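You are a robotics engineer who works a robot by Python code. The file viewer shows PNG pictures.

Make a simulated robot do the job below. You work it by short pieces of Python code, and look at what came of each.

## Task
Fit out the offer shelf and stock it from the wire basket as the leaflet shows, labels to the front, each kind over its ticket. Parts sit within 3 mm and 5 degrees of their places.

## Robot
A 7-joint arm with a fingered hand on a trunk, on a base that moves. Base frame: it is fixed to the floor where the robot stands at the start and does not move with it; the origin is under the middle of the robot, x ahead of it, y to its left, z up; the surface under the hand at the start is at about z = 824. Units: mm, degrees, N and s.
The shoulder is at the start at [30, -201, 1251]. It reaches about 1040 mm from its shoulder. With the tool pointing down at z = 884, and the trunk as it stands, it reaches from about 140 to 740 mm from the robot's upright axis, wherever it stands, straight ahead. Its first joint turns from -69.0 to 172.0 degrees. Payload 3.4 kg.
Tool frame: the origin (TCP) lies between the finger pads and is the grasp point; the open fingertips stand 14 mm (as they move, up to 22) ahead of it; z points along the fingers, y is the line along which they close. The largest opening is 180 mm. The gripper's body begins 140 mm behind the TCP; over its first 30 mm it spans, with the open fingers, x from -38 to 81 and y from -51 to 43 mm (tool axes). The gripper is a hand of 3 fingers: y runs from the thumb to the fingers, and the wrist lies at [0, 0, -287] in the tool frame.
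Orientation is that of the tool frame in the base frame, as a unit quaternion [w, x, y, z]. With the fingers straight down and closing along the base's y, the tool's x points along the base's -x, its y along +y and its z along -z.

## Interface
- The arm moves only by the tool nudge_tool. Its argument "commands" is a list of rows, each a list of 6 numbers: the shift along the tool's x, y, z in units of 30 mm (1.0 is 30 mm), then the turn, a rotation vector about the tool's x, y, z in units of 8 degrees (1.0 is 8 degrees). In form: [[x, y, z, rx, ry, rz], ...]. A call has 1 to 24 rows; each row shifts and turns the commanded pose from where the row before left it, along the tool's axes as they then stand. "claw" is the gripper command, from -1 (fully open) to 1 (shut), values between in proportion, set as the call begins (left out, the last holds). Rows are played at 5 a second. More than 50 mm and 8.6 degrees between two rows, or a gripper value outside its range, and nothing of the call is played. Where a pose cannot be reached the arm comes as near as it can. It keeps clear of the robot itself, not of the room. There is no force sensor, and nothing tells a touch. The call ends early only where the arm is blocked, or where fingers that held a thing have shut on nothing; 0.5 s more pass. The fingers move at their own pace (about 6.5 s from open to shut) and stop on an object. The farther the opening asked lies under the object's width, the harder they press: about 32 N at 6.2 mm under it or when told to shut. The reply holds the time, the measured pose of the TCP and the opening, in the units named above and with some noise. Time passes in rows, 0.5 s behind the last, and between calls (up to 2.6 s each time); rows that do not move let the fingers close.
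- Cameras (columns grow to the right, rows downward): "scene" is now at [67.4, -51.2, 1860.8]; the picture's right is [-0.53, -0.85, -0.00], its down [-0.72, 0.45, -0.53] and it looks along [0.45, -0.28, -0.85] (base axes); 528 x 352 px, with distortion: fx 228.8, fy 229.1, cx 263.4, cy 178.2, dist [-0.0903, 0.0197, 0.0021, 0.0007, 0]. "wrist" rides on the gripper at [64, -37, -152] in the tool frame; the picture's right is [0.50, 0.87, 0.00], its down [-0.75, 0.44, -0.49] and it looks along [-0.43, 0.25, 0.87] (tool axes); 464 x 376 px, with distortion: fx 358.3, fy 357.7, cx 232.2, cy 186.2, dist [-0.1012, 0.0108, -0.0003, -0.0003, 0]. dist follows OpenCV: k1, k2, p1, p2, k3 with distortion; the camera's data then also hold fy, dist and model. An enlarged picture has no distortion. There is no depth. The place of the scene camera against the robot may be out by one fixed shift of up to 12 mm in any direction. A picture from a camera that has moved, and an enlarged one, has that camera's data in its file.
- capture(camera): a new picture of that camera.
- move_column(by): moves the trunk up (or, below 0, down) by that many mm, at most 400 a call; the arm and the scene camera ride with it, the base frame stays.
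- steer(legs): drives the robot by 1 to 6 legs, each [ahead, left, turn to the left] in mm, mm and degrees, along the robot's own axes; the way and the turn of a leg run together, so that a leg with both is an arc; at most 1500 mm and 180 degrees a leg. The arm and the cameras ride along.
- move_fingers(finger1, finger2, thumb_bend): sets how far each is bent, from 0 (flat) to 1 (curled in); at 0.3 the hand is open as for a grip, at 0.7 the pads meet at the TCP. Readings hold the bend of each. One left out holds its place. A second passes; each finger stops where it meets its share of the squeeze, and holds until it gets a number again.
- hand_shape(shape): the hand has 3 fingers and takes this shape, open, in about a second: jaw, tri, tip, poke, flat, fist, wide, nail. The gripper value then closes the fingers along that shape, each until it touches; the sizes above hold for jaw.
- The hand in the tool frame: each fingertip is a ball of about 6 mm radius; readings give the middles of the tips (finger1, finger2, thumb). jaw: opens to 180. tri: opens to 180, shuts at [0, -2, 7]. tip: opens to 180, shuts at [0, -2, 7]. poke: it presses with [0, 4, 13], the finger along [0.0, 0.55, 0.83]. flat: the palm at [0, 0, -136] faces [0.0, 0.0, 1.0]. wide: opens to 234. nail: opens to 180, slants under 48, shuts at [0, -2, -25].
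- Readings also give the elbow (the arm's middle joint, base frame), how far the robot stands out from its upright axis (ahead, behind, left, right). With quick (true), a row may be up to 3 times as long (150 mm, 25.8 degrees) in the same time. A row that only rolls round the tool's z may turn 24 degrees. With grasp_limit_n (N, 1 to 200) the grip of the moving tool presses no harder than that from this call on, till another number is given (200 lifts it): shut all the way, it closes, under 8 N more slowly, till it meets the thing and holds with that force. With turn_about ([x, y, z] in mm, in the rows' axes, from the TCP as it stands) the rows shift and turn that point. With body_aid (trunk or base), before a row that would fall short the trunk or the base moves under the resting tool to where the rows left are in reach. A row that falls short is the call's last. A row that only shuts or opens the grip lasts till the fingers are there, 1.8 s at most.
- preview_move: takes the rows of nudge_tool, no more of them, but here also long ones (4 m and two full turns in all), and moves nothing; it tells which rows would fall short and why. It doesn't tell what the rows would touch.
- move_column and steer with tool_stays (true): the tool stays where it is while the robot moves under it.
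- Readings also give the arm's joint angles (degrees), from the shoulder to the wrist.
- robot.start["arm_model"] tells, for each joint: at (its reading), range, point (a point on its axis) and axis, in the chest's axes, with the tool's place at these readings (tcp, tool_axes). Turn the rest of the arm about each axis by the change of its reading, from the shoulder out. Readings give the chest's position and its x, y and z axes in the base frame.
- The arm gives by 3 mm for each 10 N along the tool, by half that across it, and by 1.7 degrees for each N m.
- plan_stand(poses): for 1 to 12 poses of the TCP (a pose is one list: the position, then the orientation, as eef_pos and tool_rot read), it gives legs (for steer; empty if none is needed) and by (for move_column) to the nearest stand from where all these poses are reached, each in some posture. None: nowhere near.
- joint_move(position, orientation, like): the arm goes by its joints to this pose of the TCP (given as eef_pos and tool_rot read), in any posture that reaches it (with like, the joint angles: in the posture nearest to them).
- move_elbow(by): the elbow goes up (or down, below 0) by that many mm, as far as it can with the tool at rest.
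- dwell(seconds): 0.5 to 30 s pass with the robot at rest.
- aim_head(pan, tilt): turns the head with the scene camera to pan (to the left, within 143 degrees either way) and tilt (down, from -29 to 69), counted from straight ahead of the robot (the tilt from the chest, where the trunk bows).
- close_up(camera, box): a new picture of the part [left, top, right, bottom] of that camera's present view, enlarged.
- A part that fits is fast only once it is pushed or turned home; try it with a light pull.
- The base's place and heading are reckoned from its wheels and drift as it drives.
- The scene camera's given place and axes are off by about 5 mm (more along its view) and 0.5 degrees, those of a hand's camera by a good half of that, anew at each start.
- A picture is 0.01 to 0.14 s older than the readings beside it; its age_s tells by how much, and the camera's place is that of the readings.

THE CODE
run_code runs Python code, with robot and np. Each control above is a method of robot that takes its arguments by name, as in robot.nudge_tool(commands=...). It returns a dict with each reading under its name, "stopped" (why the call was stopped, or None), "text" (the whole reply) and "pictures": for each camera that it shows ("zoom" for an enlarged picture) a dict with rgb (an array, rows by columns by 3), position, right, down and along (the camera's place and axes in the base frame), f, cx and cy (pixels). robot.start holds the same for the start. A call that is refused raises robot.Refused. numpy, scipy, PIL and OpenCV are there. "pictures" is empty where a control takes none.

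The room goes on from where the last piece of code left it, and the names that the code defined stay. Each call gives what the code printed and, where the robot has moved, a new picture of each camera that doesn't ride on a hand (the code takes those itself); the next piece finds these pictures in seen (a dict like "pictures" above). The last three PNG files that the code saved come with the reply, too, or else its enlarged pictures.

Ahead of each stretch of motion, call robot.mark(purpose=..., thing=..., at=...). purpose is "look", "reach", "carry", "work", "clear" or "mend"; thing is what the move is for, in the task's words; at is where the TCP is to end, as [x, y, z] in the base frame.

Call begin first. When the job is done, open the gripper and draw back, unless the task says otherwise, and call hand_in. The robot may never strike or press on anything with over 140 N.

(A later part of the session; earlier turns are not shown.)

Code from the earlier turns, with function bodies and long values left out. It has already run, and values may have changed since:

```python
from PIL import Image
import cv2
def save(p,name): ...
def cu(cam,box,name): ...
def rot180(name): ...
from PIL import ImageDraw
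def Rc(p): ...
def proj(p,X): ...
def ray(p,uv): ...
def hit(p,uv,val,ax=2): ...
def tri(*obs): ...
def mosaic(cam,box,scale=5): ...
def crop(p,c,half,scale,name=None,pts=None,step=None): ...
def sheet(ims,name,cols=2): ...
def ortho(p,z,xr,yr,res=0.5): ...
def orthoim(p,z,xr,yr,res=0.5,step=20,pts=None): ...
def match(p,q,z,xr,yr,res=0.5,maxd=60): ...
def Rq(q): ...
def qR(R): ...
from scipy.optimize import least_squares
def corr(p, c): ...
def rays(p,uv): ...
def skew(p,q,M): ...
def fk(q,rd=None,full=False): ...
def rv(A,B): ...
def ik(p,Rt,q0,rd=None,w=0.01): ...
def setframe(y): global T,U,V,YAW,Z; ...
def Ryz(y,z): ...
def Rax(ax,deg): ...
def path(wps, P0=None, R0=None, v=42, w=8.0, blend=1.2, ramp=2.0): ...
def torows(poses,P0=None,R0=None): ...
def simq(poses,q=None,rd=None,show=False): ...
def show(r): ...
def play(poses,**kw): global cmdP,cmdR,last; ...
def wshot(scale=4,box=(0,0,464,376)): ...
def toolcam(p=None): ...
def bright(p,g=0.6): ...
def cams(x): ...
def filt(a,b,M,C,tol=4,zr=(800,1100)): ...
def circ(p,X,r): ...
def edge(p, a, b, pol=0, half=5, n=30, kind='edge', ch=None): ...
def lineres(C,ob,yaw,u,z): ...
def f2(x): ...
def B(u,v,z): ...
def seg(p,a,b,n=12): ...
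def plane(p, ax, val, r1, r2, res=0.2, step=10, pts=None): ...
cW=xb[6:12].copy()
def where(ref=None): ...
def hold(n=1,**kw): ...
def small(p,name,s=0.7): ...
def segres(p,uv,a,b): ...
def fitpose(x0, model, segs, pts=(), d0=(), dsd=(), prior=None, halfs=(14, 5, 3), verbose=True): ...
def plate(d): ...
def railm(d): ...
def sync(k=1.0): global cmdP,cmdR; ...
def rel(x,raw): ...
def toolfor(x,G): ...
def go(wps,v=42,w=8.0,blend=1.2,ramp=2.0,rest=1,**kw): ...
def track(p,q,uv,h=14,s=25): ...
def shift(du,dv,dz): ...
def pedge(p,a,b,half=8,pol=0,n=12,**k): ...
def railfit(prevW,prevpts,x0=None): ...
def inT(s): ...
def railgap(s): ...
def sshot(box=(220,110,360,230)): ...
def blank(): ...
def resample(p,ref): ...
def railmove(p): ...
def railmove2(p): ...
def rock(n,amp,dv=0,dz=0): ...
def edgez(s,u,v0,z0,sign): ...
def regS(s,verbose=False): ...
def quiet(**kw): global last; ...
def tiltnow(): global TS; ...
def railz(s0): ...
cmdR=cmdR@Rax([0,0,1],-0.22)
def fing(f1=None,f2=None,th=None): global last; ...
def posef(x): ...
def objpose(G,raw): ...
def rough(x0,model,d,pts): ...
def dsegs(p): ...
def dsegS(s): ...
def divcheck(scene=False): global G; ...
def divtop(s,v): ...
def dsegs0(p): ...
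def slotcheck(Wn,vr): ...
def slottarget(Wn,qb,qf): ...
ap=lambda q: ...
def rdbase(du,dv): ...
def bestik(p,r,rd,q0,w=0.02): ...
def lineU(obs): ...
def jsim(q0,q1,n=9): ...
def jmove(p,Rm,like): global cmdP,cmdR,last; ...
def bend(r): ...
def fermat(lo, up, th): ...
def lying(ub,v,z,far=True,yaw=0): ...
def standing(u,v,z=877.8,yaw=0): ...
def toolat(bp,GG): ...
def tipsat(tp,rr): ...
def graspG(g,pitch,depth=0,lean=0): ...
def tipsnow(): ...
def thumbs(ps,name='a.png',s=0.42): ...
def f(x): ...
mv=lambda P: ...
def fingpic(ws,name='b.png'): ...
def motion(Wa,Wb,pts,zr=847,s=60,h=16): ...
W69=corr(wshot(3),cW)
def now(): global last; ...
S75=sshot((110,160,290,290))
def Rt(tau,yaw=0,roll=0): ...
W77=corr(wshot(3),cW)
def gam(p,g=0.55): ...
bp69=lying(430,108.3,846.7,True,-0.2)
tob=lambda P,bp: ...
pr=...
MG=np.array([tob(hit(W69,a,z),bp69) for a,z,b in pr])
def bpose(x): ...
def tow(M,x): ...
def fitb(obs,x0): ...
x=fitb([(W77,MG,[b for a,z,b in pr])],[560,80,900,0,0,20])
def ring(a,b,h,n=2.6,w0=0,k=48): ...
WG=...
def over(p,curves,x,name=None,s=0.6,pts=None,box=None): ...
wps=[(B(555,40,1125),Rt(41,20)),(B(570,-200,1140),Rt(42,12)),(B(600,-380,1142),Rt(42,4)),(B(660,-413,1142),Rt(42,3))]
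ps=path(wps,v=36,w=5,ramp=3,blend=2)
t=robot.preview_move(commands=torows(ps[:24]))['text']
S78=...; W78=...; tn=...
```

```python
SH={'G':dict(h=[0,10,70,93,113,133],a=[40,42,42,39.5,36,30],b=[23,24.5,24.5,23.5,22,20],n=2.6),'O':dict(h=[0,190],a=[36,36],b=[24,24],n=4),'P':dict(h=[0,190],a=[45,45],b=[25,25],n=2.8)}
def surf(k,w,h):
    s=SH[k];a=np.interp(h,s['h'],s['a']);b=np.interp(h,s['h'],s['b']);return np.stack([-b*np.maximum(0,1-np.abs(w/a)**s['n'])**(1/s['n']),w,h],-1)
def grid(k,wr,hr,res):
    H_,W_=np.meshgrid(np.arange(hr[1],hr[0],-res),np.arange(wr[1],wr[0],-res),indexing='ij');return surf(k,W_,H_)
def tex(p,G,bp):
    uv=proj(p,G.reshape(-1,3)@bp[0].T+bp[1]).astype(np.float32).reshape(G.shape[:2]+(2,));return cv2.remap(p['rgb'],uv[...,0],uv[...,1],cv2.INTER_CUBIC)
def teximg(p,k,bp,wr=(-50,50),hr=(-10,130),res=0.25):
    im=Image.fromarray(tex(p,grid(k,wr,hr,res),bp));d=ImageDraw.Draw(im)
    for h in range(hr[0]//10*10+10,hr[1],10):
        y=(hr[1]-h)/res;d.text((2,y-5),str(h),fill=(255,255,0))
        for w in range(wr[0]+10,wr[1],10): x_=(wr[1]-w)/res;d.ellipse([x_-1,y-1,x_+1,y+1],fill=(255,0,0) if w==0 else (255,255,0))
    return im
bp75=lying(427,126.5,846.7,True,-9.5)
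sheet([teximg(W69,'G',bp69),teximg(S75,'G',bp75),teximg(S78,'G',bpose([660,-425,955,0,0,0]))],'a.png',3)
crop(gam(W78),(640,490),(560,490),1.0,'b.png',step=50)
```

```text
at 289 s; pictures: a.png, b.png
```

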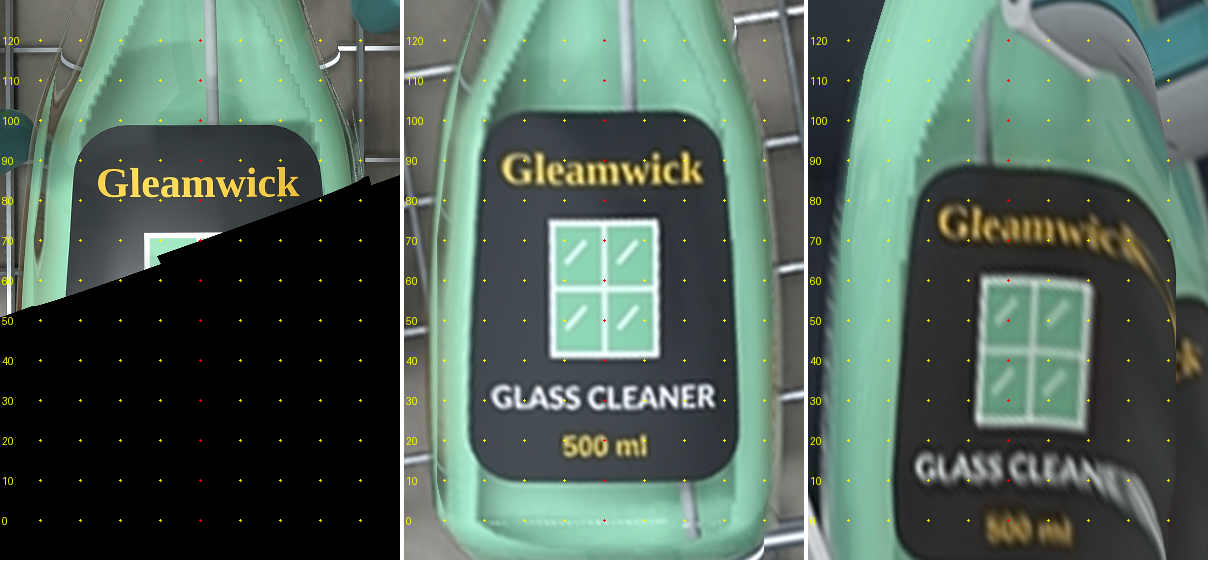

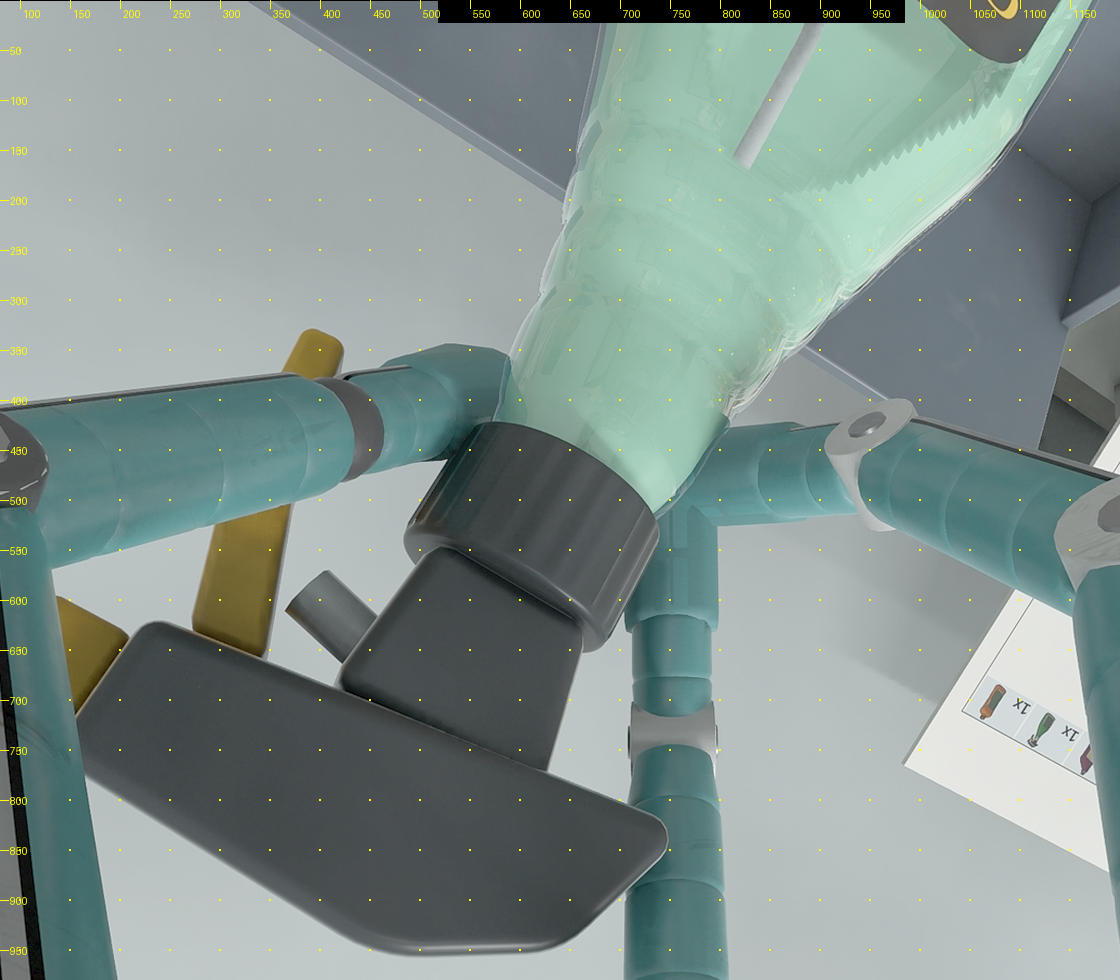

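```python
MG[:,2]+=3.3
for c in WG[2:]: c[:,2]+=3.3
REF={'G':(S75,bp75)}
LP={'G':[(19,88),(0,88),(-18,88),(12,74),(-12,74),(12,42),(-12,42),(21,31),(0,31),(-20,31),(0,19)]}
def labelpts(p,k,x,s=6,hw=7,res=0.4,thr=0.6):
    M=[];uv=[];bp=bpose(x) if len(x)==6 else x
    for w,h in LP[k]:
        a=tex(REF[k][0],grid(k,(w-hw,w+hw),(h-hw,h+hw),res),REF[k][1]);b=tex(p,grid(k,(w-hw-s,w+hw+s),(h-hw-s,h+hw+s),res),bp)
        if b.max(2).min()==0: continue
        m=cv2.matchTemplate(cv2.cvtColor(b,cv2.COLOR_RGB2GRAY),cv2.cvtColor(a,cv2.COLOR_RGB2GRAY),cv2.TM_CCOEFF_NORMED)
        j,i=np.unravel_index(np.argmax(m[1:-1,1:-1]),(m.shape[0]-2,m.shape[1]-2));j+=1;i+=1
        if m[j,i]<thr: continue
        sub=lambda l,c,r:np.clip(0.5*(l-r)/(l-2*c+r),-1,1)
        dw=-((i+sub(*m[j,i-1:i+2]))*res-s);dh=-((j+sub(*m[j-1:j+2,i]))*res-s)
        M.append(surf(k,np.array(float(w)),np.array(float(h))));uv.append(proj(p,surf(k,np.array(w+dw),np.array(h+dh))@bp[0].T+bp[1])[0])
    return p,np.array(M),np.array(uv)
wob=(W78,MG[[0,1,4]],[(230,622),(748,837),(396,335)])
x=np.array([652,-428,950,0,0,0.])
for it in range(3):
    x=fitb([labelpts(S78,'G',x,s=8 if it==0 else 4),wob],x)
print(tob(tn@T.T,bpose(x)))
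sheet([over(W78,WG,x,None,0.5,pts=tow(MG,x)),over(S78,WG,x,None,1.5,pts=tow(MG,x),box=(250,110,630,520))],'a.png')
```

```text
pose [ 646.4 -419.7  955.     4.7    2.6   -3. ] res [-2. -4. -0. -1.  1.  0. -1. -1.  1.  1. -1. -1.  1.  1. -2. -3.  0.  0.  2.  2.  0.  0. -2.  0.  0. -1.  5.  0.]
pose [ 646.4 -419.7  955.     4.7    2.6   -3. ] res [-2. -4. -0. -1.  1.  0. -1. -1.  1.  1. -1. -1.  1.  1. -2. -3.  0.  0.  1.  2.  0.  0. -2.  0.  0. -1.  5.  0.]
pose [ 646.4 -419.7  955.     4.7    2.6   -3. ] res [-2. -4. -0. -1.  1.  0. -1. -1.  1.  1. -1. -1.  1.  1. -2. -3.  0.  0.  1.  2.  0.  0. -2.  0.  0. -1.  5.  0.]
[[  4.52  22.13 178.19]
 [  6.5   19.63 184.01]
 [  8.64 -12.3  186.84]]
at 289 s; pictures: a.png
```

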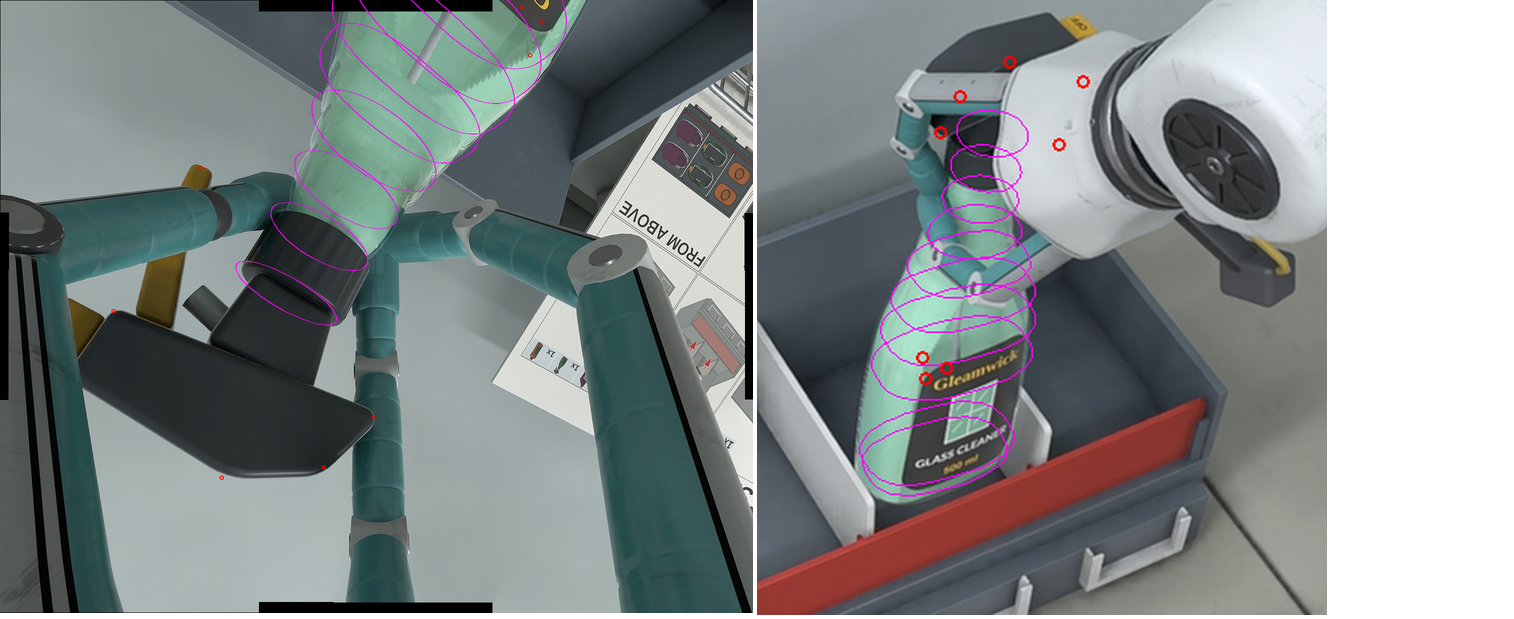

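```python
def fitb2(obs,x0,pin=None,wp=(0,0),k=(1,2)):
    def f(x):
        r=[(proj(p,tow(M,x))-np.array(uv)).ravel()*wt for (p,M,uv),wt in obs]
        if pin is not None: r.append((tob(pin@T.T,bpose(x))[:2]-wp)*k)
        return np.concatenate(r)
    o=least_squares(f,x0,loss='soft_l1',f_scale=1.5);print('pose',o.x.round(1),'res',o.fun.round(1));return o.x
pin=((tn[0]+tn[1])/2+tn[2])/2
wob=(W78,np.array([[0,0,194.3],[0,0,214.3]]),[(639,481),(586,588)])
for it in range(2): x=fitb2([(labelpts(S78,'G',x,s=4),1),(wob,0.3)],x,pin)
print(tob(tn@T.T,bpose(x)))
sh=np.array([[629.7,-273.2,924.3],[629.7,-587.6,924.3],[777.9,-377.8,952.5],[633.7,-377.8,952.5],[633.7,-483.8,952.5]])@T.T
sheet([over(W78,WG,x,None,0.5,pts=tow(MG,x)),over(S78,WG,x,None,1.5,pts=np.r_[tow(MG[:4],x),sh],box=(200,110,630,540))],'a.png')
```

```text
pose [ 646.7 -417.6  952.8    5.     3.1    4. ] res [-1.1 -1.7 -0.8 -1.2 -1.4 -1.6 -0.2  0.3 -0.2 -0.8  0.3  0.9  0.3 -0.1  0.2  0.1  0.7  0.8 -0.2  0.1  0.8  0.9  3.  -0.4 -0.2  0.3  3.7  3.3]
pose [ 646.7 -417.6  952.6    5.     3.1    4.4] res [-1.2 -1.6 -0.7 -1.1 -1.2 -1.9  0.1 -0.3 -0.4 -0.4  0.5  0.5 -0.2  0.4  0.2  0.2  0.6  0.8 -0.1 -0.1  0.8  0.9  3.  -0.4 -0.1  0.3  3.5  3.1]
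[[  3.33  19.58 180.75]
 [  4.86  16.85 186.61]
 [  2.85 -15.08 189.42]]
at 289 s; pictures: a.png
```

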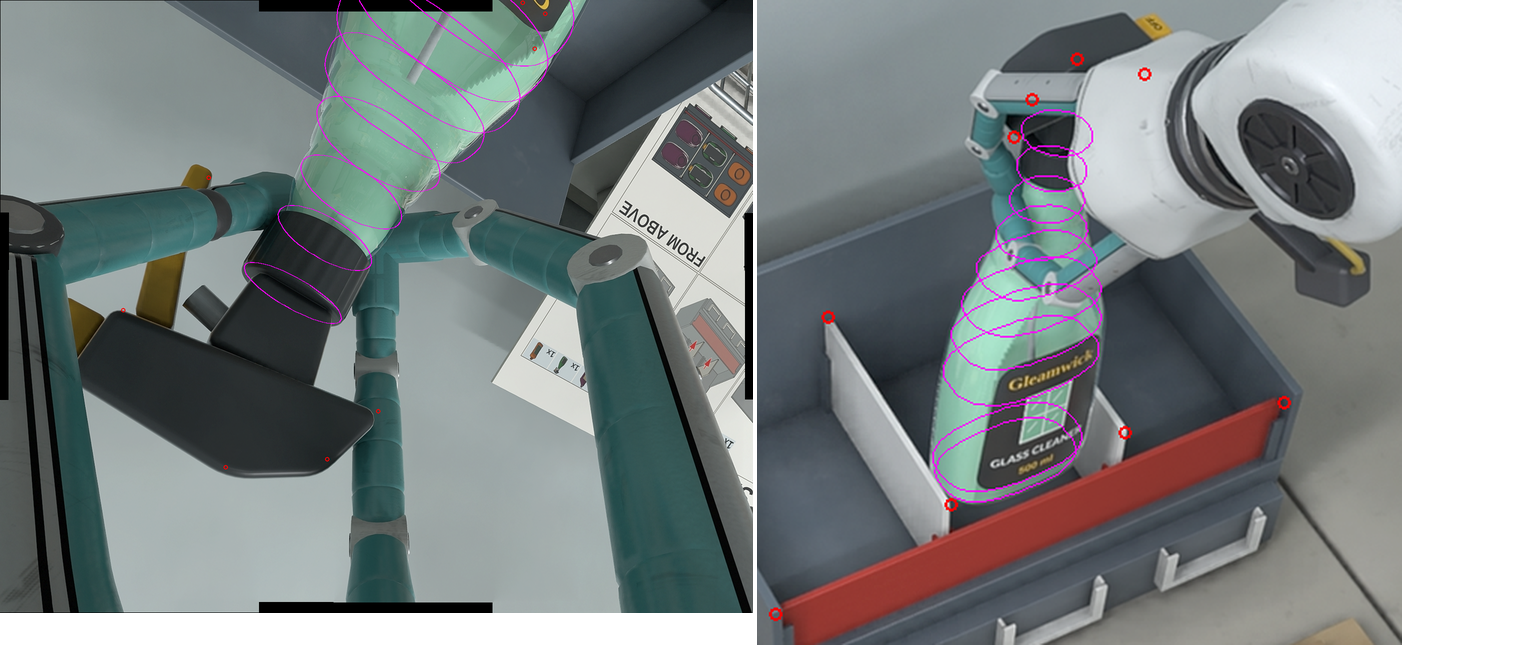

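```python
def cmdfor(x,xt):
    R0_,t0=bpose(x);R1,t1=bpose(xt);D=R1@R0_.T;p,r=toolcam();return t1+D@(p-t0),D@r
x[5]=3
pa,Ra=cmdfor(x,[705,-431,950,0,0,0]);pb,Rb=cmdfor(x,[740,-431,888,0,0,0]);print(pa@T,pb@T)
wps=[(pa,Ra),(pb+B(-2,0,25),Rb),(pb,Rb,10)]
print(simq(path(wps,v=20,w=3)))
go(wps,v=20,w=3,rest=1)
W79=corr(wshot(3),cW);tn=tipsnow();print(tn);where()
S79=sshot((220,90,360,210))
def carry_pts(Wa,Wb,uvs,h=40,s=25): return [track(Wa,Wb,a,h,s) for a in uvs]
ex=[(541,437),(737,525),(485,540),(688,635)];e2=np.array(carry_pts(W78,W79,ex,20));print(e2-ex)
pin=((tn[0]+tn[1])/2+tn[2])/2
wob=(W79,np.array([[0,0,194.3],[0,0,214.3]]),[e2[:2].mean(0),e2[2:].mean(0)])
x=np.array([740,-431,888,0,0,0.])
for it in range(2): x=fitb2([(labelpts(S79,'G',x,s=7-3*it),1),(wob,0.3)],x,pin)
sheet([over(W79,WG,x,None,0.5,pts=tow(MG,x)),over(S79,WG,x,None,1.5,pts=np.r_[tow(MG[:4],x),sh],box=(200,110,630,540))],'a.png')
```

```text
[ 705.55 -411.2  1139.39] [ 740.55 -411.2  1077.39]
(array([ 132.7 ,   72.24, -127.26,   90.47, -102.23,   51.14,  116.58]), np.float64(0.0), 20)
t 291.8 stop None pos [ 694.3 -483.6 1079.6] err [-1.39 -0.37  2.21] rot err(tool) [ 0.11  0.2  -0.22] width 29.5
  bend [0.71, 0.72, 0.56] tips [[4.2, 0.9, 8.0], [-1.2, -2.3, 3.9], [-0.1, -35.2, 6.6]] q [129.4, 73.0, -121.6, 91.6, -104.1, 53.8, 117.0] elbow [157.6, -562.8, 1286.3] base [0.0, -2.1, 0.2] chest [19.8, -9.2, 1220.3]
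cam in tool [  65.82  -37.33 -150.47] [0. 0. 0.] [[0.4985, 0.8669, -0.0011], [-0.7533, 0.4325, -0.4956], [-0.4292, 0.2479, 0.8686]]
[[ 741.85 -411.72 1069.2 ]
 [ 742.76 -414.3  1076.19]
 [ 743.79 -447.31 1076.54]]
TCP uvz [ 739.16 -411.82 1077.87] minus cmd [-1.39 -0.62  0.49] rot vs ref [-0.07  0.01 -0.12]
[[ 1.99 -0.98]
 [-0.12  0.17]
 [ 0.17 -1.05]
 [ 0.16 -0.92]]
pose [ 738.4 -431.8  887.7   -0.1    0.7    2. ] res [-1.2 -1.4 -0.9 -1.  -1.3 -1.7 -0.  -0.1 -0.4 -0.4  0.4  0.4 -0.1  0.3  0.3  0.3  0.6  0.7  0.  -0.1  0.8  0.8  2.6 -0.4 -0.2  0.3  2.3  2.2]
pose [ 738.4 -431.9  887.7   -0.1    0.7    2. ] res [-1.2 -1.4 -0.8 -1.  -1.4 -1.7  0.1 -0.2 -0.4 -0.3  0.4  0.4 -0.1  0.4  0.3  0.3  0.6  0.7  0.  -0.2  0.8  0.8  2.7 -0.4 -0.2  0.3  2.3  2.2]
at 292 s; pictures: scene, a.png
```

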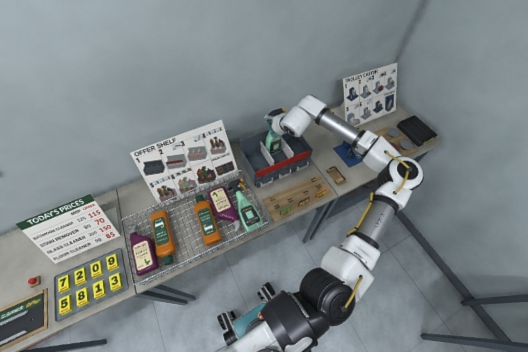

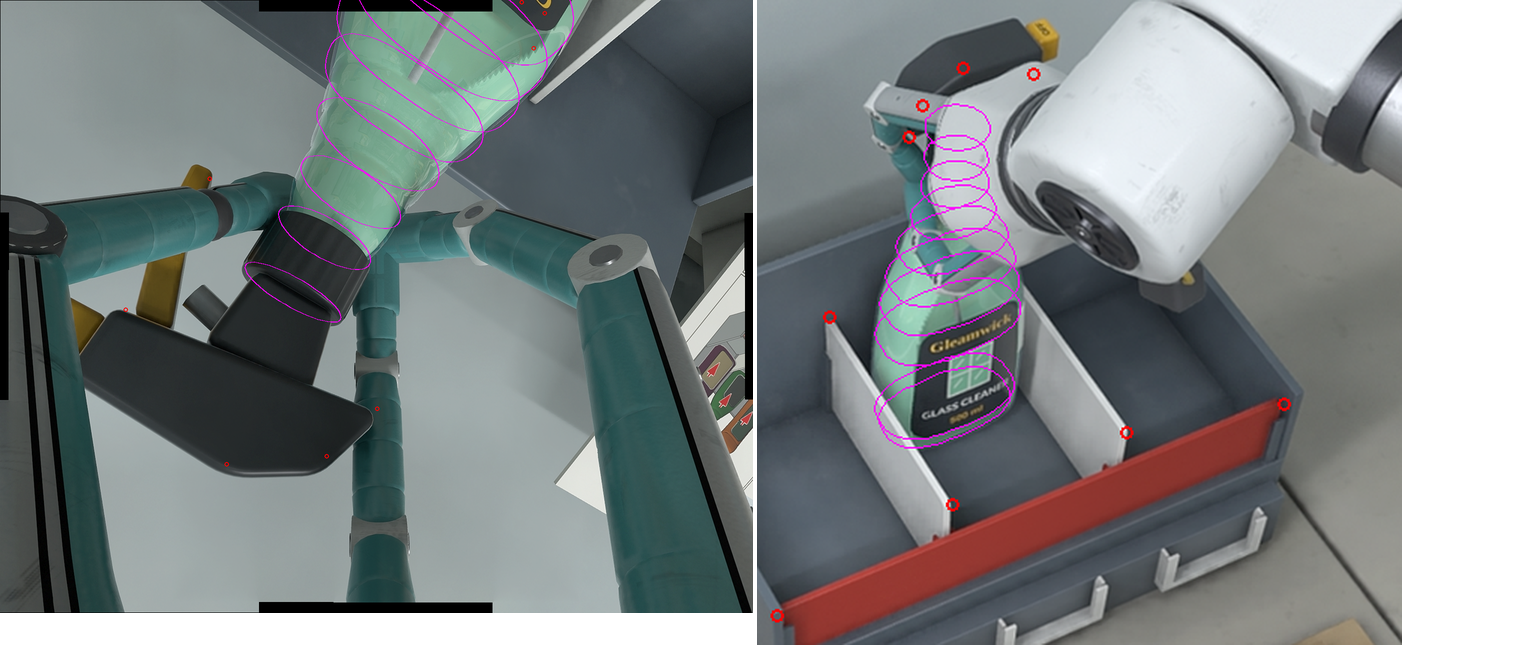

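```python
go([(shift(1.3,0.7,-10),Rax(Z,-1)@cmdR)],v=3.5,rest=1)
W80=corr(wshot(3),cW);tn=tipsnow();print(tn);where()
S80=sshot((220,90,360,210))
e2=np.array(carry_pts(W78,W80,ex,20));print(e2-ex)
pin=((tn[0]+tn[1])/2+tn[2])/2
wob=(W80,np.array([[0,0,194.3],[0,0,214.3]]),[e2[:2].mean(0),e2[2:].mean(0)])
x=np.array([740,-431,878,0,0,0.])
for it in range(2): x=fitb2([(labelpts(S80,'G',x,s=7-3*it),1),(wob,0.3)],x,pin)
sheet([over(W80,WG,x,None,0.5,pts=tow(MG,x)),over(S80,WG[:1],x,None,1.5,pts=np.r_[tow(MG[:4],x),sh],box=(200,110,630,540))],'a.png')
SB=sshot((110,160,290,290))
plane(SB,2,847,(395,725),(-250,380),res=0.5).save('b.png')
```

```text
t 293.0 stop None pos [ 697.2 -483.1 1073.9] err [ 0.15 -0.43  6.51] rot err(tool) [ 0.35 -0.27 -0.41] width 29.4
  bend [0.71, 0.72, 0.56] tips [[4.2, 0.9, 8.0], [-1.2, -2.3, 3.9], [-0.1, -35.2, 6.6]] q [128.5, 72.6, -121.7, 91.9, -106.0, 53.5, 119.4] elbow [162.0, -559.2, 1287.7] base [0.0, -2.1, 0.2] chest [18.4, -7.3, 1221.0]
cam in tool [  66.46  -37.09 -152.28] [0. 0. 0.] [[0.5005, 0.8658, -0.002], [-0.7538, 0.4347, -0.4929], [-0.4258, 0.2482, 0.8702]]
[[ 742.78 -410.72 1063.74]
 [ 743.61 -413.26 1070.75]
 [ 744.09 -446.28 1071.35]]
TCP uvz [ 740.05 -410.71 1072.4 ] minus cmd [-1.8  -0.21  5.01] rot vs ref [ 0.21 -0.28 -0.44]
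[[ 0.18  0.35]
 [-4.16  3.49]
 [-3.8   1.65]
 [-1.77 -0.82]]
pose [ 737.4 -432.4  883.1   -0.6    1.     1.5] res [-1.3 -1.4 -1.  -1.2 -1.4 -1.9 -0.1 -0.2 -0.5 -0.4  0.5  0.5 -0.1  0.3  0.4  0.4  0.6  0.7  0.  -0.1  0.8  0.9  2.8 -0.7 -0.2  0.5  3.   2.6]
pose [ 737.4 -432.5  883.    -0.6    1.1    1.5] res [-1.3 -1.5 -0.9 -1.1 -1.4 -1.9 -0.  -0.3 -0.5 -0.4  0.4  0.5 -0.1  0.3  0.4  0.4  0.6  0.7 -0.  -0.2  0.9  0.9  2.8 -0.7 -0.2  0.5  2.9  2.6]
at 293 s; pictures: scene, a.png, b.png
```

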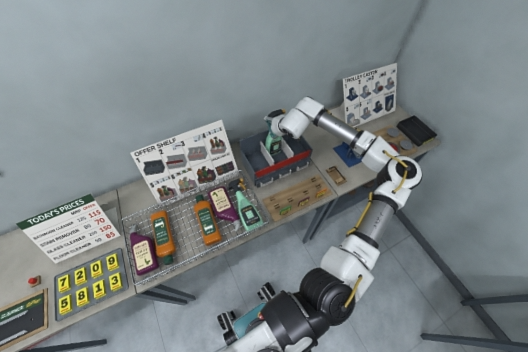

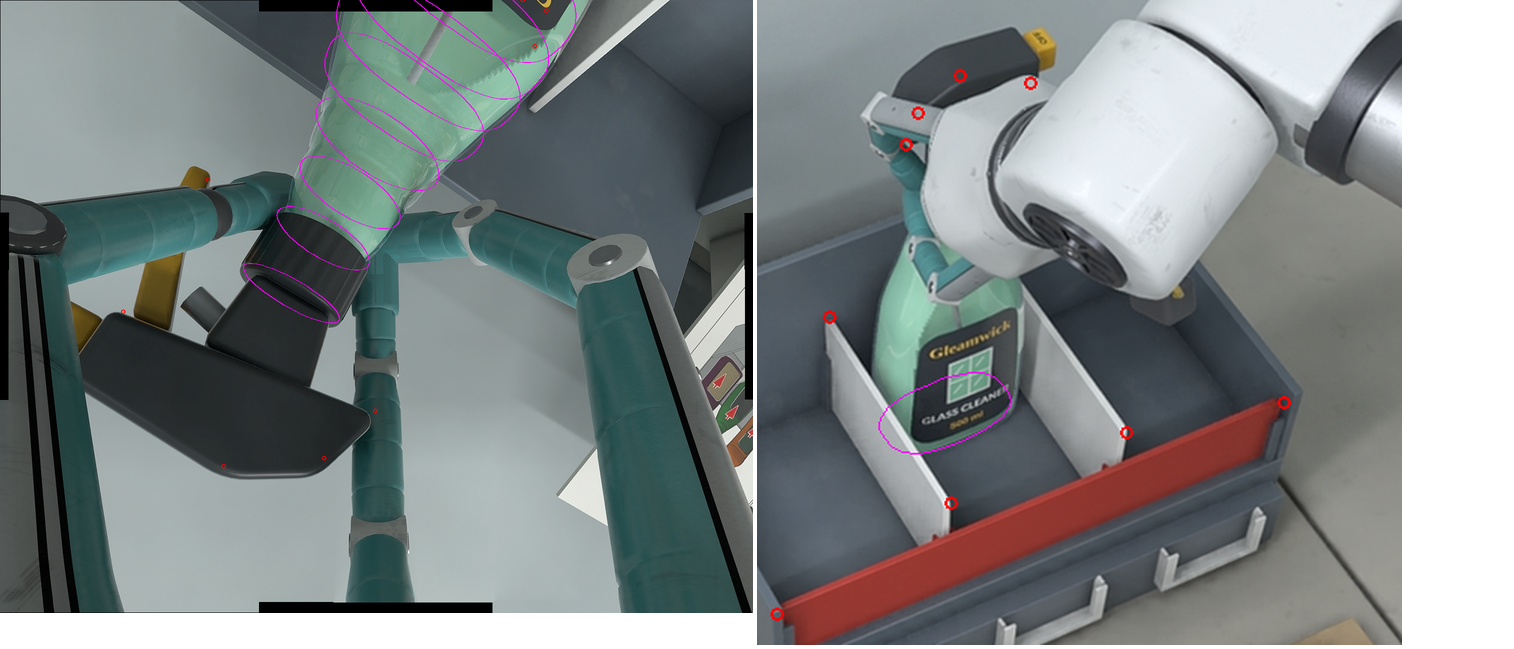

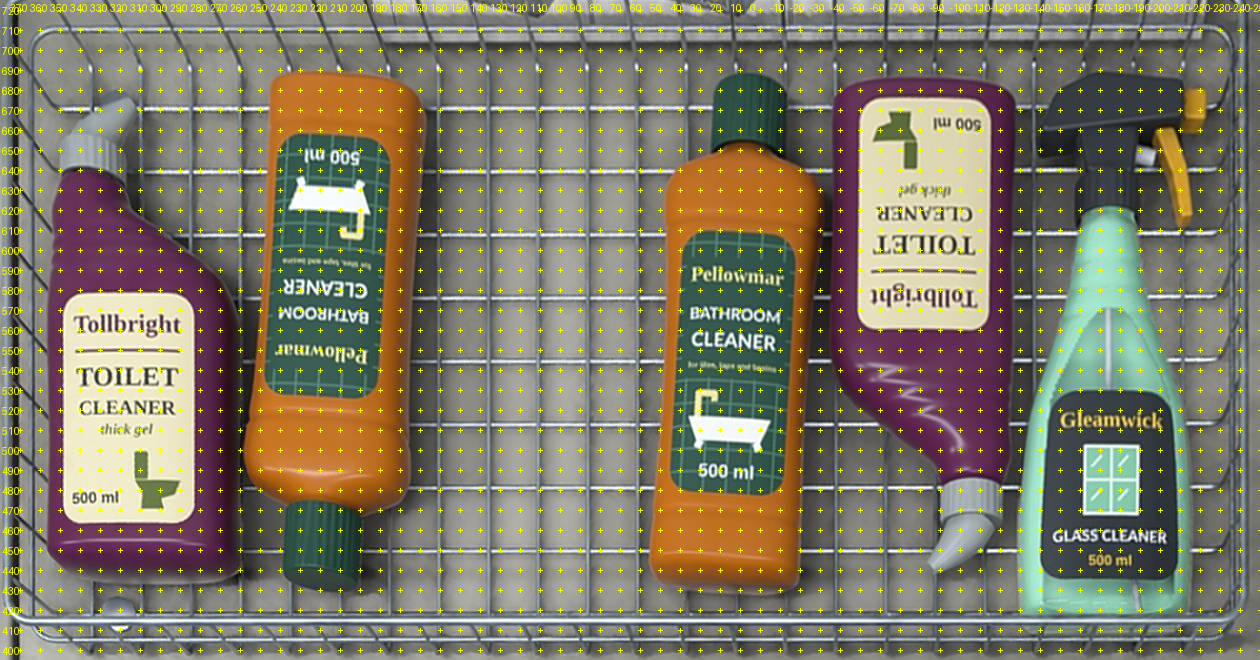

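```python
robot.mark(purpose='clear',thing='glass cleaner',at=[float(x) for x in shift(-60,1,10)])
play([(shift(-1,0,3),cmdR)])
fing(0.67,0.67,bend(41))
go([(shift(-60,1,8),None)],v=14,rest=0)
S81=sshot((220,90,360,210))
x1=fitb2([(labelpts(S81,'G',x,s=5),1)],x)
print((labelpts(S81,'G',x,s=5)[2]-labelpts(S80,'G',x,s=5)[2]).round(1).tolist())
over(S81,WG,x,'a.png',2,pts=np.r_[tow(MG[:5],x),sh],box=(200,80,630,540))
```

```text
t 293.6 stop None pos [ 695.  -483.8 1074.7] err [-1.06 -1.23  4.31] rot err(tool) [ 0.24 -0.12 -0.38] width 29.4
  bend [0.71, 0.72, 0.56] tips [[4.2, 0.9, 8.0], [-1.2, -2.3, 3.9], [-0.1, -35.2, 6.6]] q [128.6, 72.7, -121.6, 92.0, -105.9, 53.8, 119.3] elbow [157.2, -557.0, 1289.4] base [-0.1, -2.1, 0.2] chest [18.5, -7.3, 1220.9]
t 294.8 stop None pos [ 696.  -483.5 1072.5] err [-0.06 -0.93  2.11] rot err(tool) [ 0.35 -0.02 -0.43] width 31.8
  bend [0.67, 0.67, 0.55] tips [[11.5, 7.0, 7.3], [-12.4, 4.9, 8.6], [-0.4, -39.0, 7.2]] q [128.5, 72.5, -121.7, 91.9, -105.9, 53.7, 119.3] elbow [157.5, -561.8, 1284.3] base [0.0, -2.1, 0.2] chest [18.8, -7.3, 1220.9]
t 296.7 stop None pos [ 638.4 -476.3 1080.1] err [ 1.94 -0.73  1.71] rot err(tool) [ 0.25 -0.01 -0.39] width 31.1
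  bend [0.67, 0.67, 0.56] tips [[11.5, 7.0, 7.3], [-12.4, 4.9, 8.6], [0.2, -38.1, 7.1]] q [131.7, 81.1, -118.9, 103.2, -109.6, 60.7, 121.0] elbow [111.8, -576.3, 1261.6] base [0.0, -2.1, 0.2] chest [18.8, -7.6, 1220.9]
Traceback (most recent call last):
  File "code134", line 7, in <module>
    x1=fitb2([(labelpts(S81,'G',x,s=5),1)],x)
  File "code131", line 7, in fitb2
    o=least_squares(f,x0,loss='soft_l1',f_scale=1.5);print('pose',o.x.round(1),'res',o.fun.round(1));return o.x
  File "code131", line 4, in f
    r=[(proj(p,tow(M,x))-np.array(uv)).ravel()*wt for (p,M,uv),wt in obs]
               ~~~^^^^^
  File "code127", line 7, in tow
    def tow(M,x): R_,t_=bpose(x);return M@R_.T+t_
                                        ~^~~~~
ValueError: matmul: Input operand 1 has a mismatch in its core dimension 0, with gufunc signature (n?,k),(k,m?)->(n?,m?) (size 3 is different from 0)
at 297 s; pictures: scene, 2163_zoom.png, 2164_zoom.png, 2165_zoom.png
```

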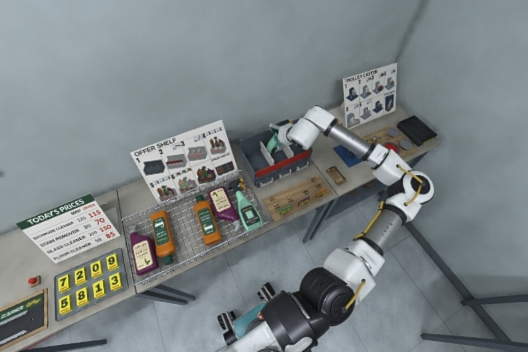

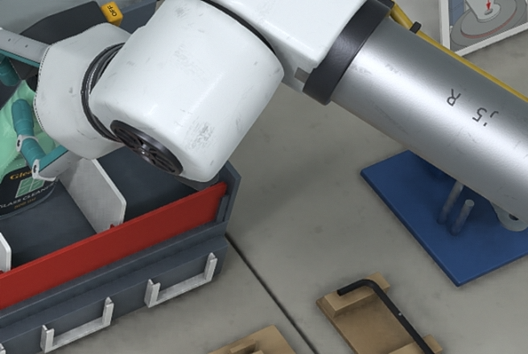

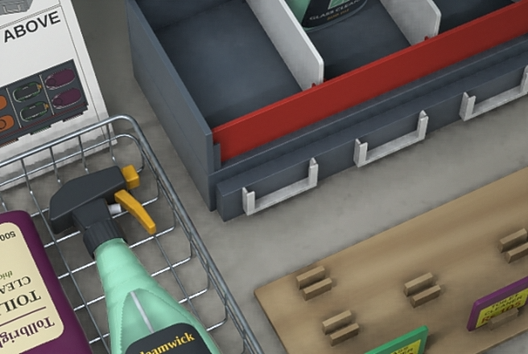

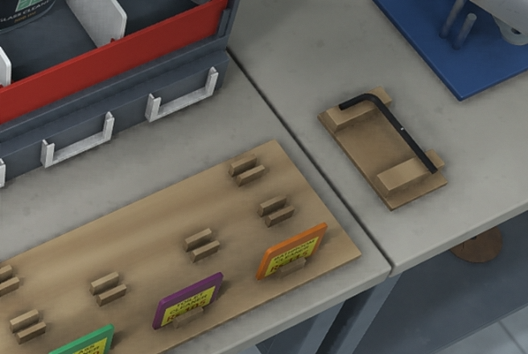

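```python
W81=corr(wshot(3),cW);tn=tipsnow();print(tn);where()
small(gam(W81,0.7),'a.png',0.7)
over(S81,WG[:1],x,'b.png',2,box=(200,80,630,540))
```

```text
cam in tool [  67.06  -36.77 -152.27] [0. 0. 0.] [[0.5001, 0.866, -0.0006], [-0.7541, 0.4351, -0.4921], [-0.4258, 0.2464, 0.8706]]
[[ 677.64 -404.13 1064.21]
 [ 695.44 -405.01 1080.33]
 [ 684.57 -448.36 1076.76]]
TCP uvz [ 680.48 -409.84 1078.13] minus cmd [-0.36 -0.34 -0.26] rot vs ref [ 0.21 -0.02 -0.39]
at 297 s; pictures: a.png, b.png
```

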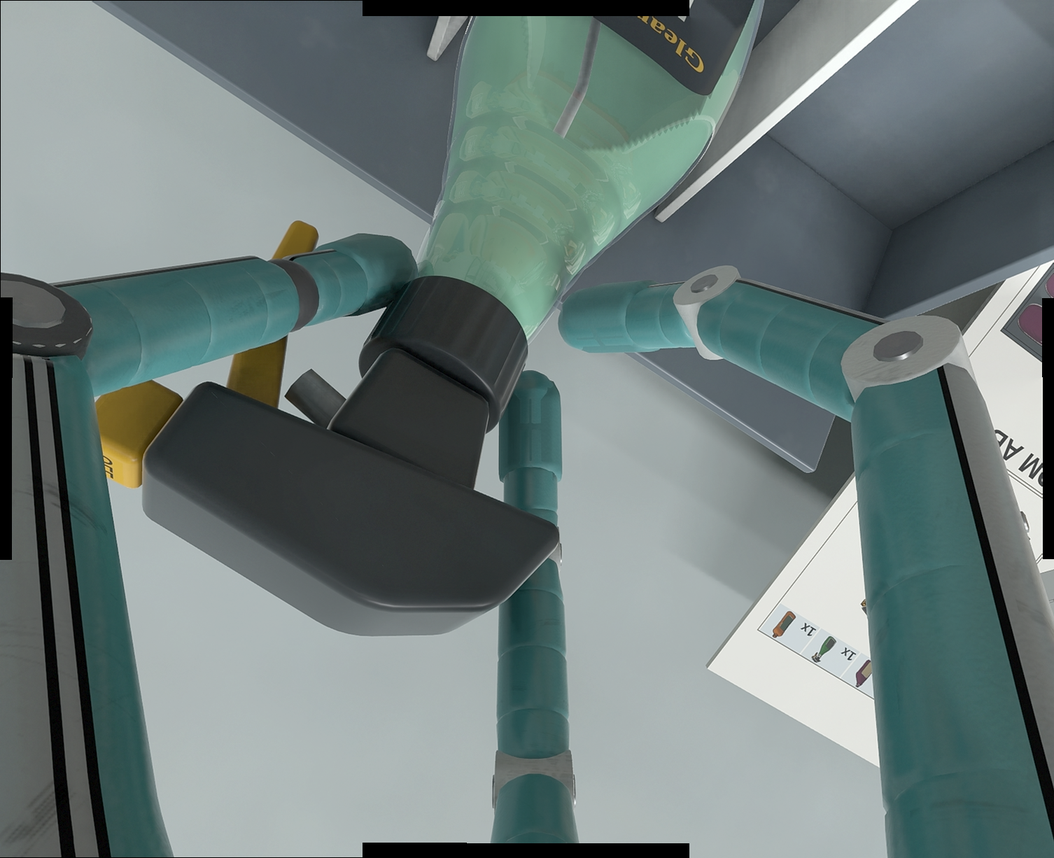

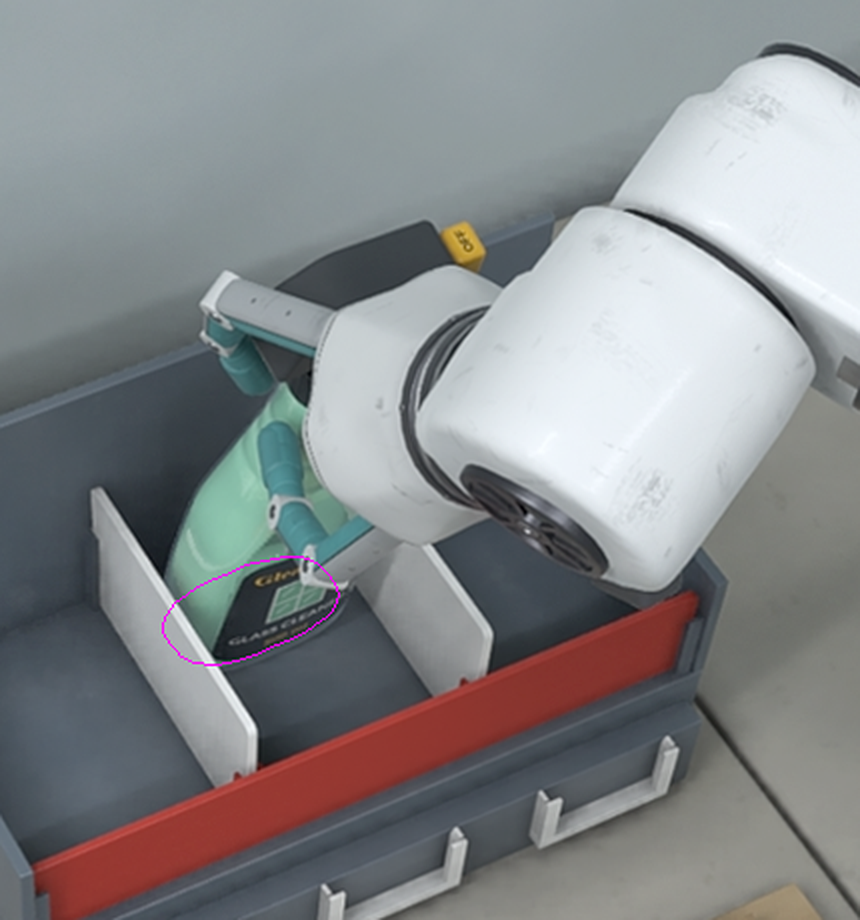

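```python
wob=(W81,np.array([[0,0,194.3],[0,0,214.3]]),[(668,460),(612,552)])
d=lambda X,Y:(X/0.7,Y/0.7)
# head points as seen in W78, with the pose fitted there
x78=np.array([646.7,-417.6,952.6,5,3.1,3.5])
def onplane(p,uv,x,depth):
    o,dd=ray(p,uv);R_,t_=bpose(x);o=(o-t_)@R_;dd=dd@R_;return o+dd*(depth-o[0])/dd[0]
MG2=np.array([onplane(W78,a,x78,dp) for a,dp in [((230,622),-12.8),((748,837),-12.8),((396,335),0),((1090,63),-16)]]);print(MG2)
hob=(W81,MG2,[d(203,382),d(558,530),d(303,226),d(703,94)])
sob=(S81,np.array([surf('G',np.array(0.),np.array(19.)),surf('G',np.array(28.),np.array(31.))]),[(200+286/2,80+636/2),(200+230/2,80+641/2)])
x1=fitb2([(wob,0.3),(hob,0.3),(sob,1)],[735,-431,888,0,-15,0])
print(tob(tn@T.T,bpose(x1)))
sheet([over(W81,WG,x1,None,0.5,pts=tow(MG2,x1)),over(S81,WG,x1,None,1.5,box=(200,110,630,540))],'a.png')
```

```text
[[-12.8  -35.15 244.07]
 [-12.8   34.81 236.36]
 [  0.   -41.43 196.25]
 [-16.    29.24  88.96]]
pose [ 734.3 -432.   886.9   -1.3  -13.8    1.3] res [-1.4 -0.2  0.5 -0.2  0.6 -1.1  0.7  0.2 -2.4  1.8 -0.5  1.   0.5  0.6 -0.4  1.1]
[[-11.92  24.99 186.12]
 [  9.18  23.32 197.5 ]
 [ -3.44 -19.67 195.88]]
at 297 s; pictures: a.png
```

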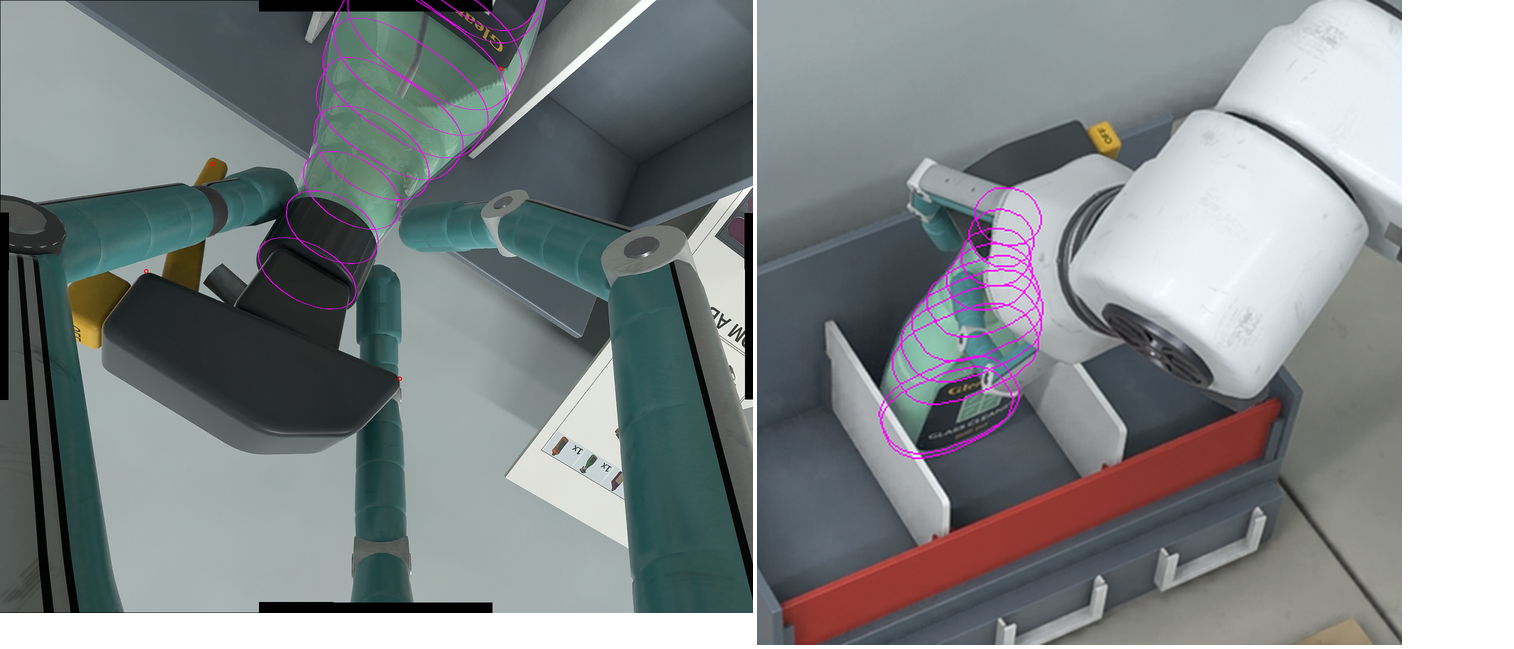

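```python
robot.mark(purpose='mend',thing='glass cleaner',at=[float(x) for x in shift(52,-3,1)])
fing(None,None,bend(34))
go([(shift(26,-1.5,2.5),None),(shift(52,-3,1),None)],v=9,rest=1)
W82=corr(wshot(3),cW);tn=tipsnow();print(tn);where()
S82=sshot((220,90,360,210))
sheet([over(W82,WG,x,None,0.6,pts=tow(MG2,x)),over(S82,WG,x,None,1.5,box=(200,110,630,540))],'a.png')
```

```text
t 298.1 stop None pos [ 636.9 -475.  1079.4] err [0.44 0.57 1.01] rot err(tool) [ 0.25  0.09 -0.4 ] width 32.2
  bend [0.67, 0.67, 0.56] tips [[11.5, 7.0, 7.3], [-10.6, 3.9, 8.4], [0.2, -38.5, 8.0]] q [131.8, 81.1, -118.9, 103.4, -109.7, 60.9, 121.2] elbow [111.8, -576.3, 1261.6] base [0.0, -2.1, 0.2] chest [18.7, -7.6, 1220.9]
t 300.9 stop None pos [ 687.7 -484.7 1082.4] err [-0.2  -0.94  3.01] rot err(tool) [-0.03  0.16 -0.16] width 29.5
  bend [0.67, 0.68, 0.56] tips [[12.3, 7.2, 7.1], [-10.6, 3.9, 8.4], [0.0, -36.2, 7.0]] q [129.9, 73.8, -121.4, 92.9, -105.3, 55.1, 118.6] elbow [151.5, -562.7, 1286.1] base [0.0, -2.1, 0.2] chest [18.8, -6.9, 1221.3]
cam in tool [  65.89  -35.8  -151.83] [0. 0. 0.] [[0.4998, 0.8661, 0.0006], [-0.7535, 0.4352, -0.4928], [-0.4271, 0.2457, 0.8702]]
[[ 728.07 -406.39 1066.74]
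 [ 745.15 -408.61 1082.24]
 [ 735.82 -448.96 1079.49]]
TCP uvz [ 731.64 -412.36 1081.06] minus cmd [-1.21  0.14  1.67] rot vs ref [-0.03  0.08 -0.15]
at 301 s; pictures: scene, a.png
```

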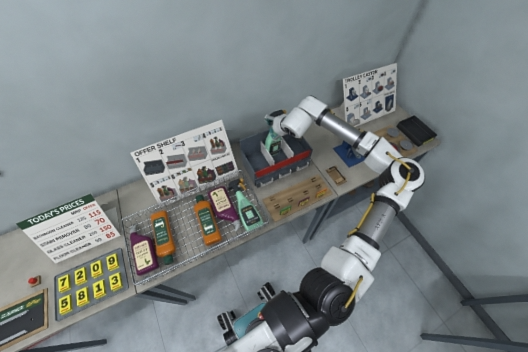

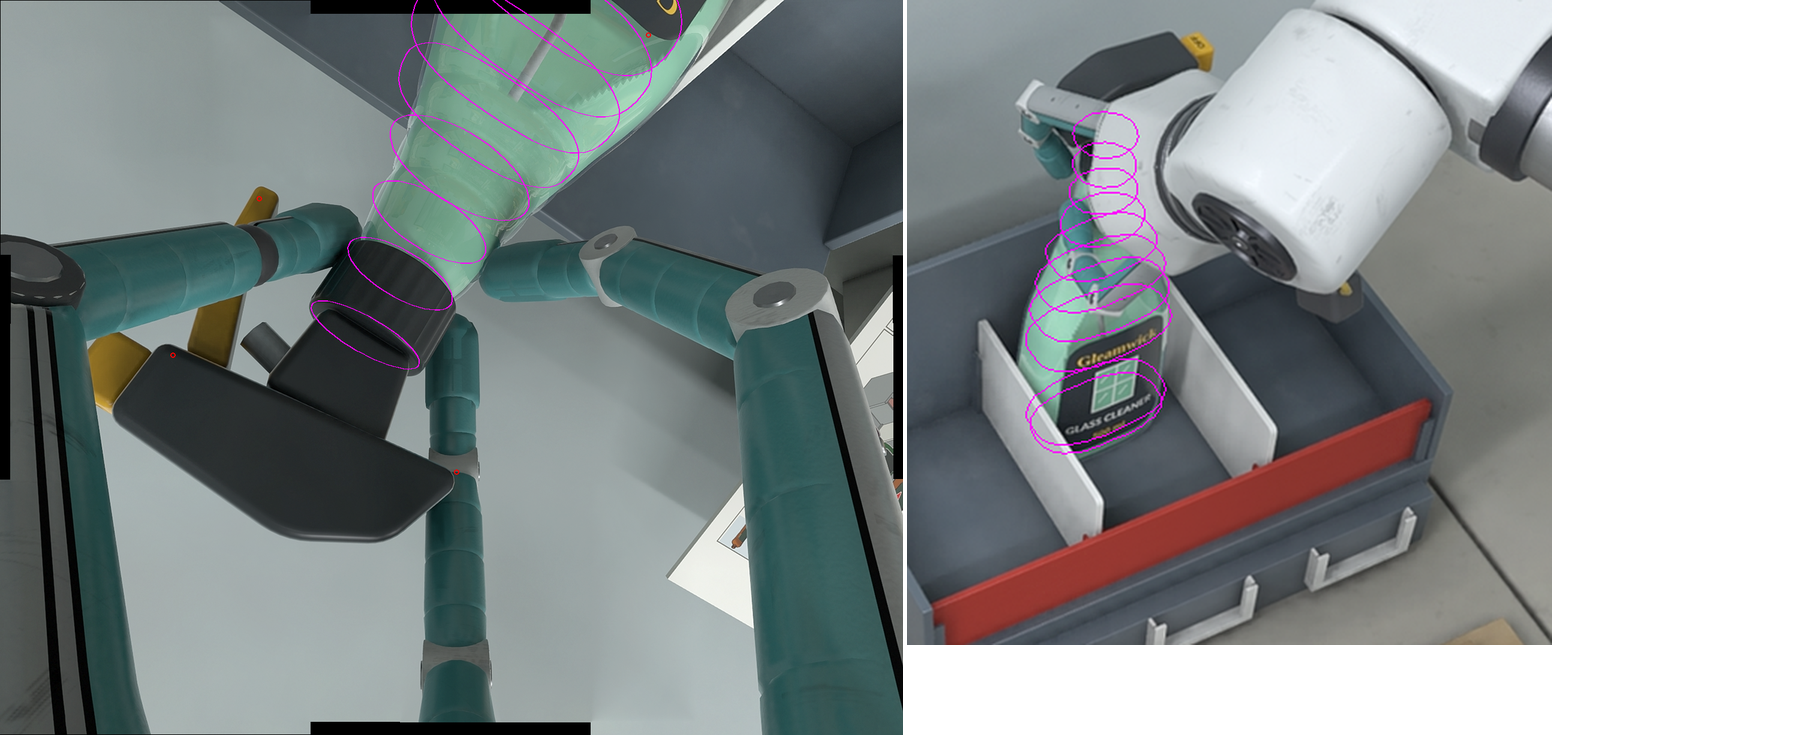

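```python
robot.mark(purpose='clear',thing='glass cleaner',at=[float(x) for x in shift(-70,3,10)])
fing(bend(34),bend(38),bend(46))
W83=corr(wshot(3),cW);tn=tipsnow();print(tn);where()
S83=sshot((220,90,360,210))
ex2=[(578,413),(755,505),(517,507),(700,607)]
e2=np.array(carry_pts(W82,W83,ex2,20,40));print(e2-ex2)
wob=(W83,np.array([[0,0,194.3],[0,0,214.3]]),[e2[:2].mean(0),e2[2:].mean(0)])
x1=x.copy()
for it in range(2): x1=fitb2([(labelpts(S83,'G',x1,s=7-3*it),1),(wob,0.3)],x1)
print(tob(tn@T.T,bpose(x1)))
sheet([over(W83,WG,x1,None,0.5,pts=tow(MG2,x1)),over(S83,WG,x1,None,1.5,box=(200,110,630,540))],'a.png')
```

```text
t 302.0 stop None pos [ 686.9 -486.2 1081.8] err [-1.   -2.44  2.41] rot err(tool) [-0.03  0.16 -0.16] width 60.8
  bend [0.58, 0.55, 0.48] tips [[29.9, 16.5, 7.3], [-35.1, 18.4, 8.7], [-0.2, -52.2, 5.6]] q [129.8, 73.8, -121.4, 92.8, -105.3, 55.0, 118.5] elbow [151.5, -562.7, 1286.1] base [0.0, -2.1, 0.2] chest [18.7, -6.9, 1221.3]
cam in tool [  65.2   -35.08 -152.52] [0. 0. 0.] [[0.4992, 0.8665, 0.0018], [-0.7535, 0.4352, -0.4928], [-0.4277, 0.2446, 0.8701]]
[[ 715.41 -398.98 1053.74]
 [ 762.49 -393.94 1098.33]
 [ 734.04 -465.72 1082.52]]
TCP uvz [ 731.09 -413.31 1081.46] minus cmd [-1.76 -0.81  2.07] rot vs ref [ 0.02  0.04 -0.11]
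[[-20.09 -32.74]
 [ 39.89 -17.72]
 [-48.73  -7.01]
 [ 34.06 -38.08]]
pose [ 738.6 -427.7  883.6    1.7   -2.     4.7] res [-1.9  3.1 -1.8  1.1 -0.3  2.8 -0.5  1.7  0.1  0.7 -0.2 -0.4  0.4 -0.2  0.9 -0.7  0.1 -2.3  1.2 -1.5 -3.4  0.1 -0.   0.2]
pose [ 738.6 -427.3  883.9    1.8   -2.2    5. ] res [-1.8  3.2 -1.7  1.1 -0.4  2.9 -0.7  2.   0.3  0.5 -0.2 -0.4  0.4 -0.2  0.7 -0.7  0.2 -2.3  1.  -1.5 -3.3  0.1 -0.1  0.2]
[[-14.12  35.63 169.43]
 [ 34.9   38.01 212.12]
 [ -0.14 -31.51 199.85]]
at 302 s; pictures: scene, a.png
```

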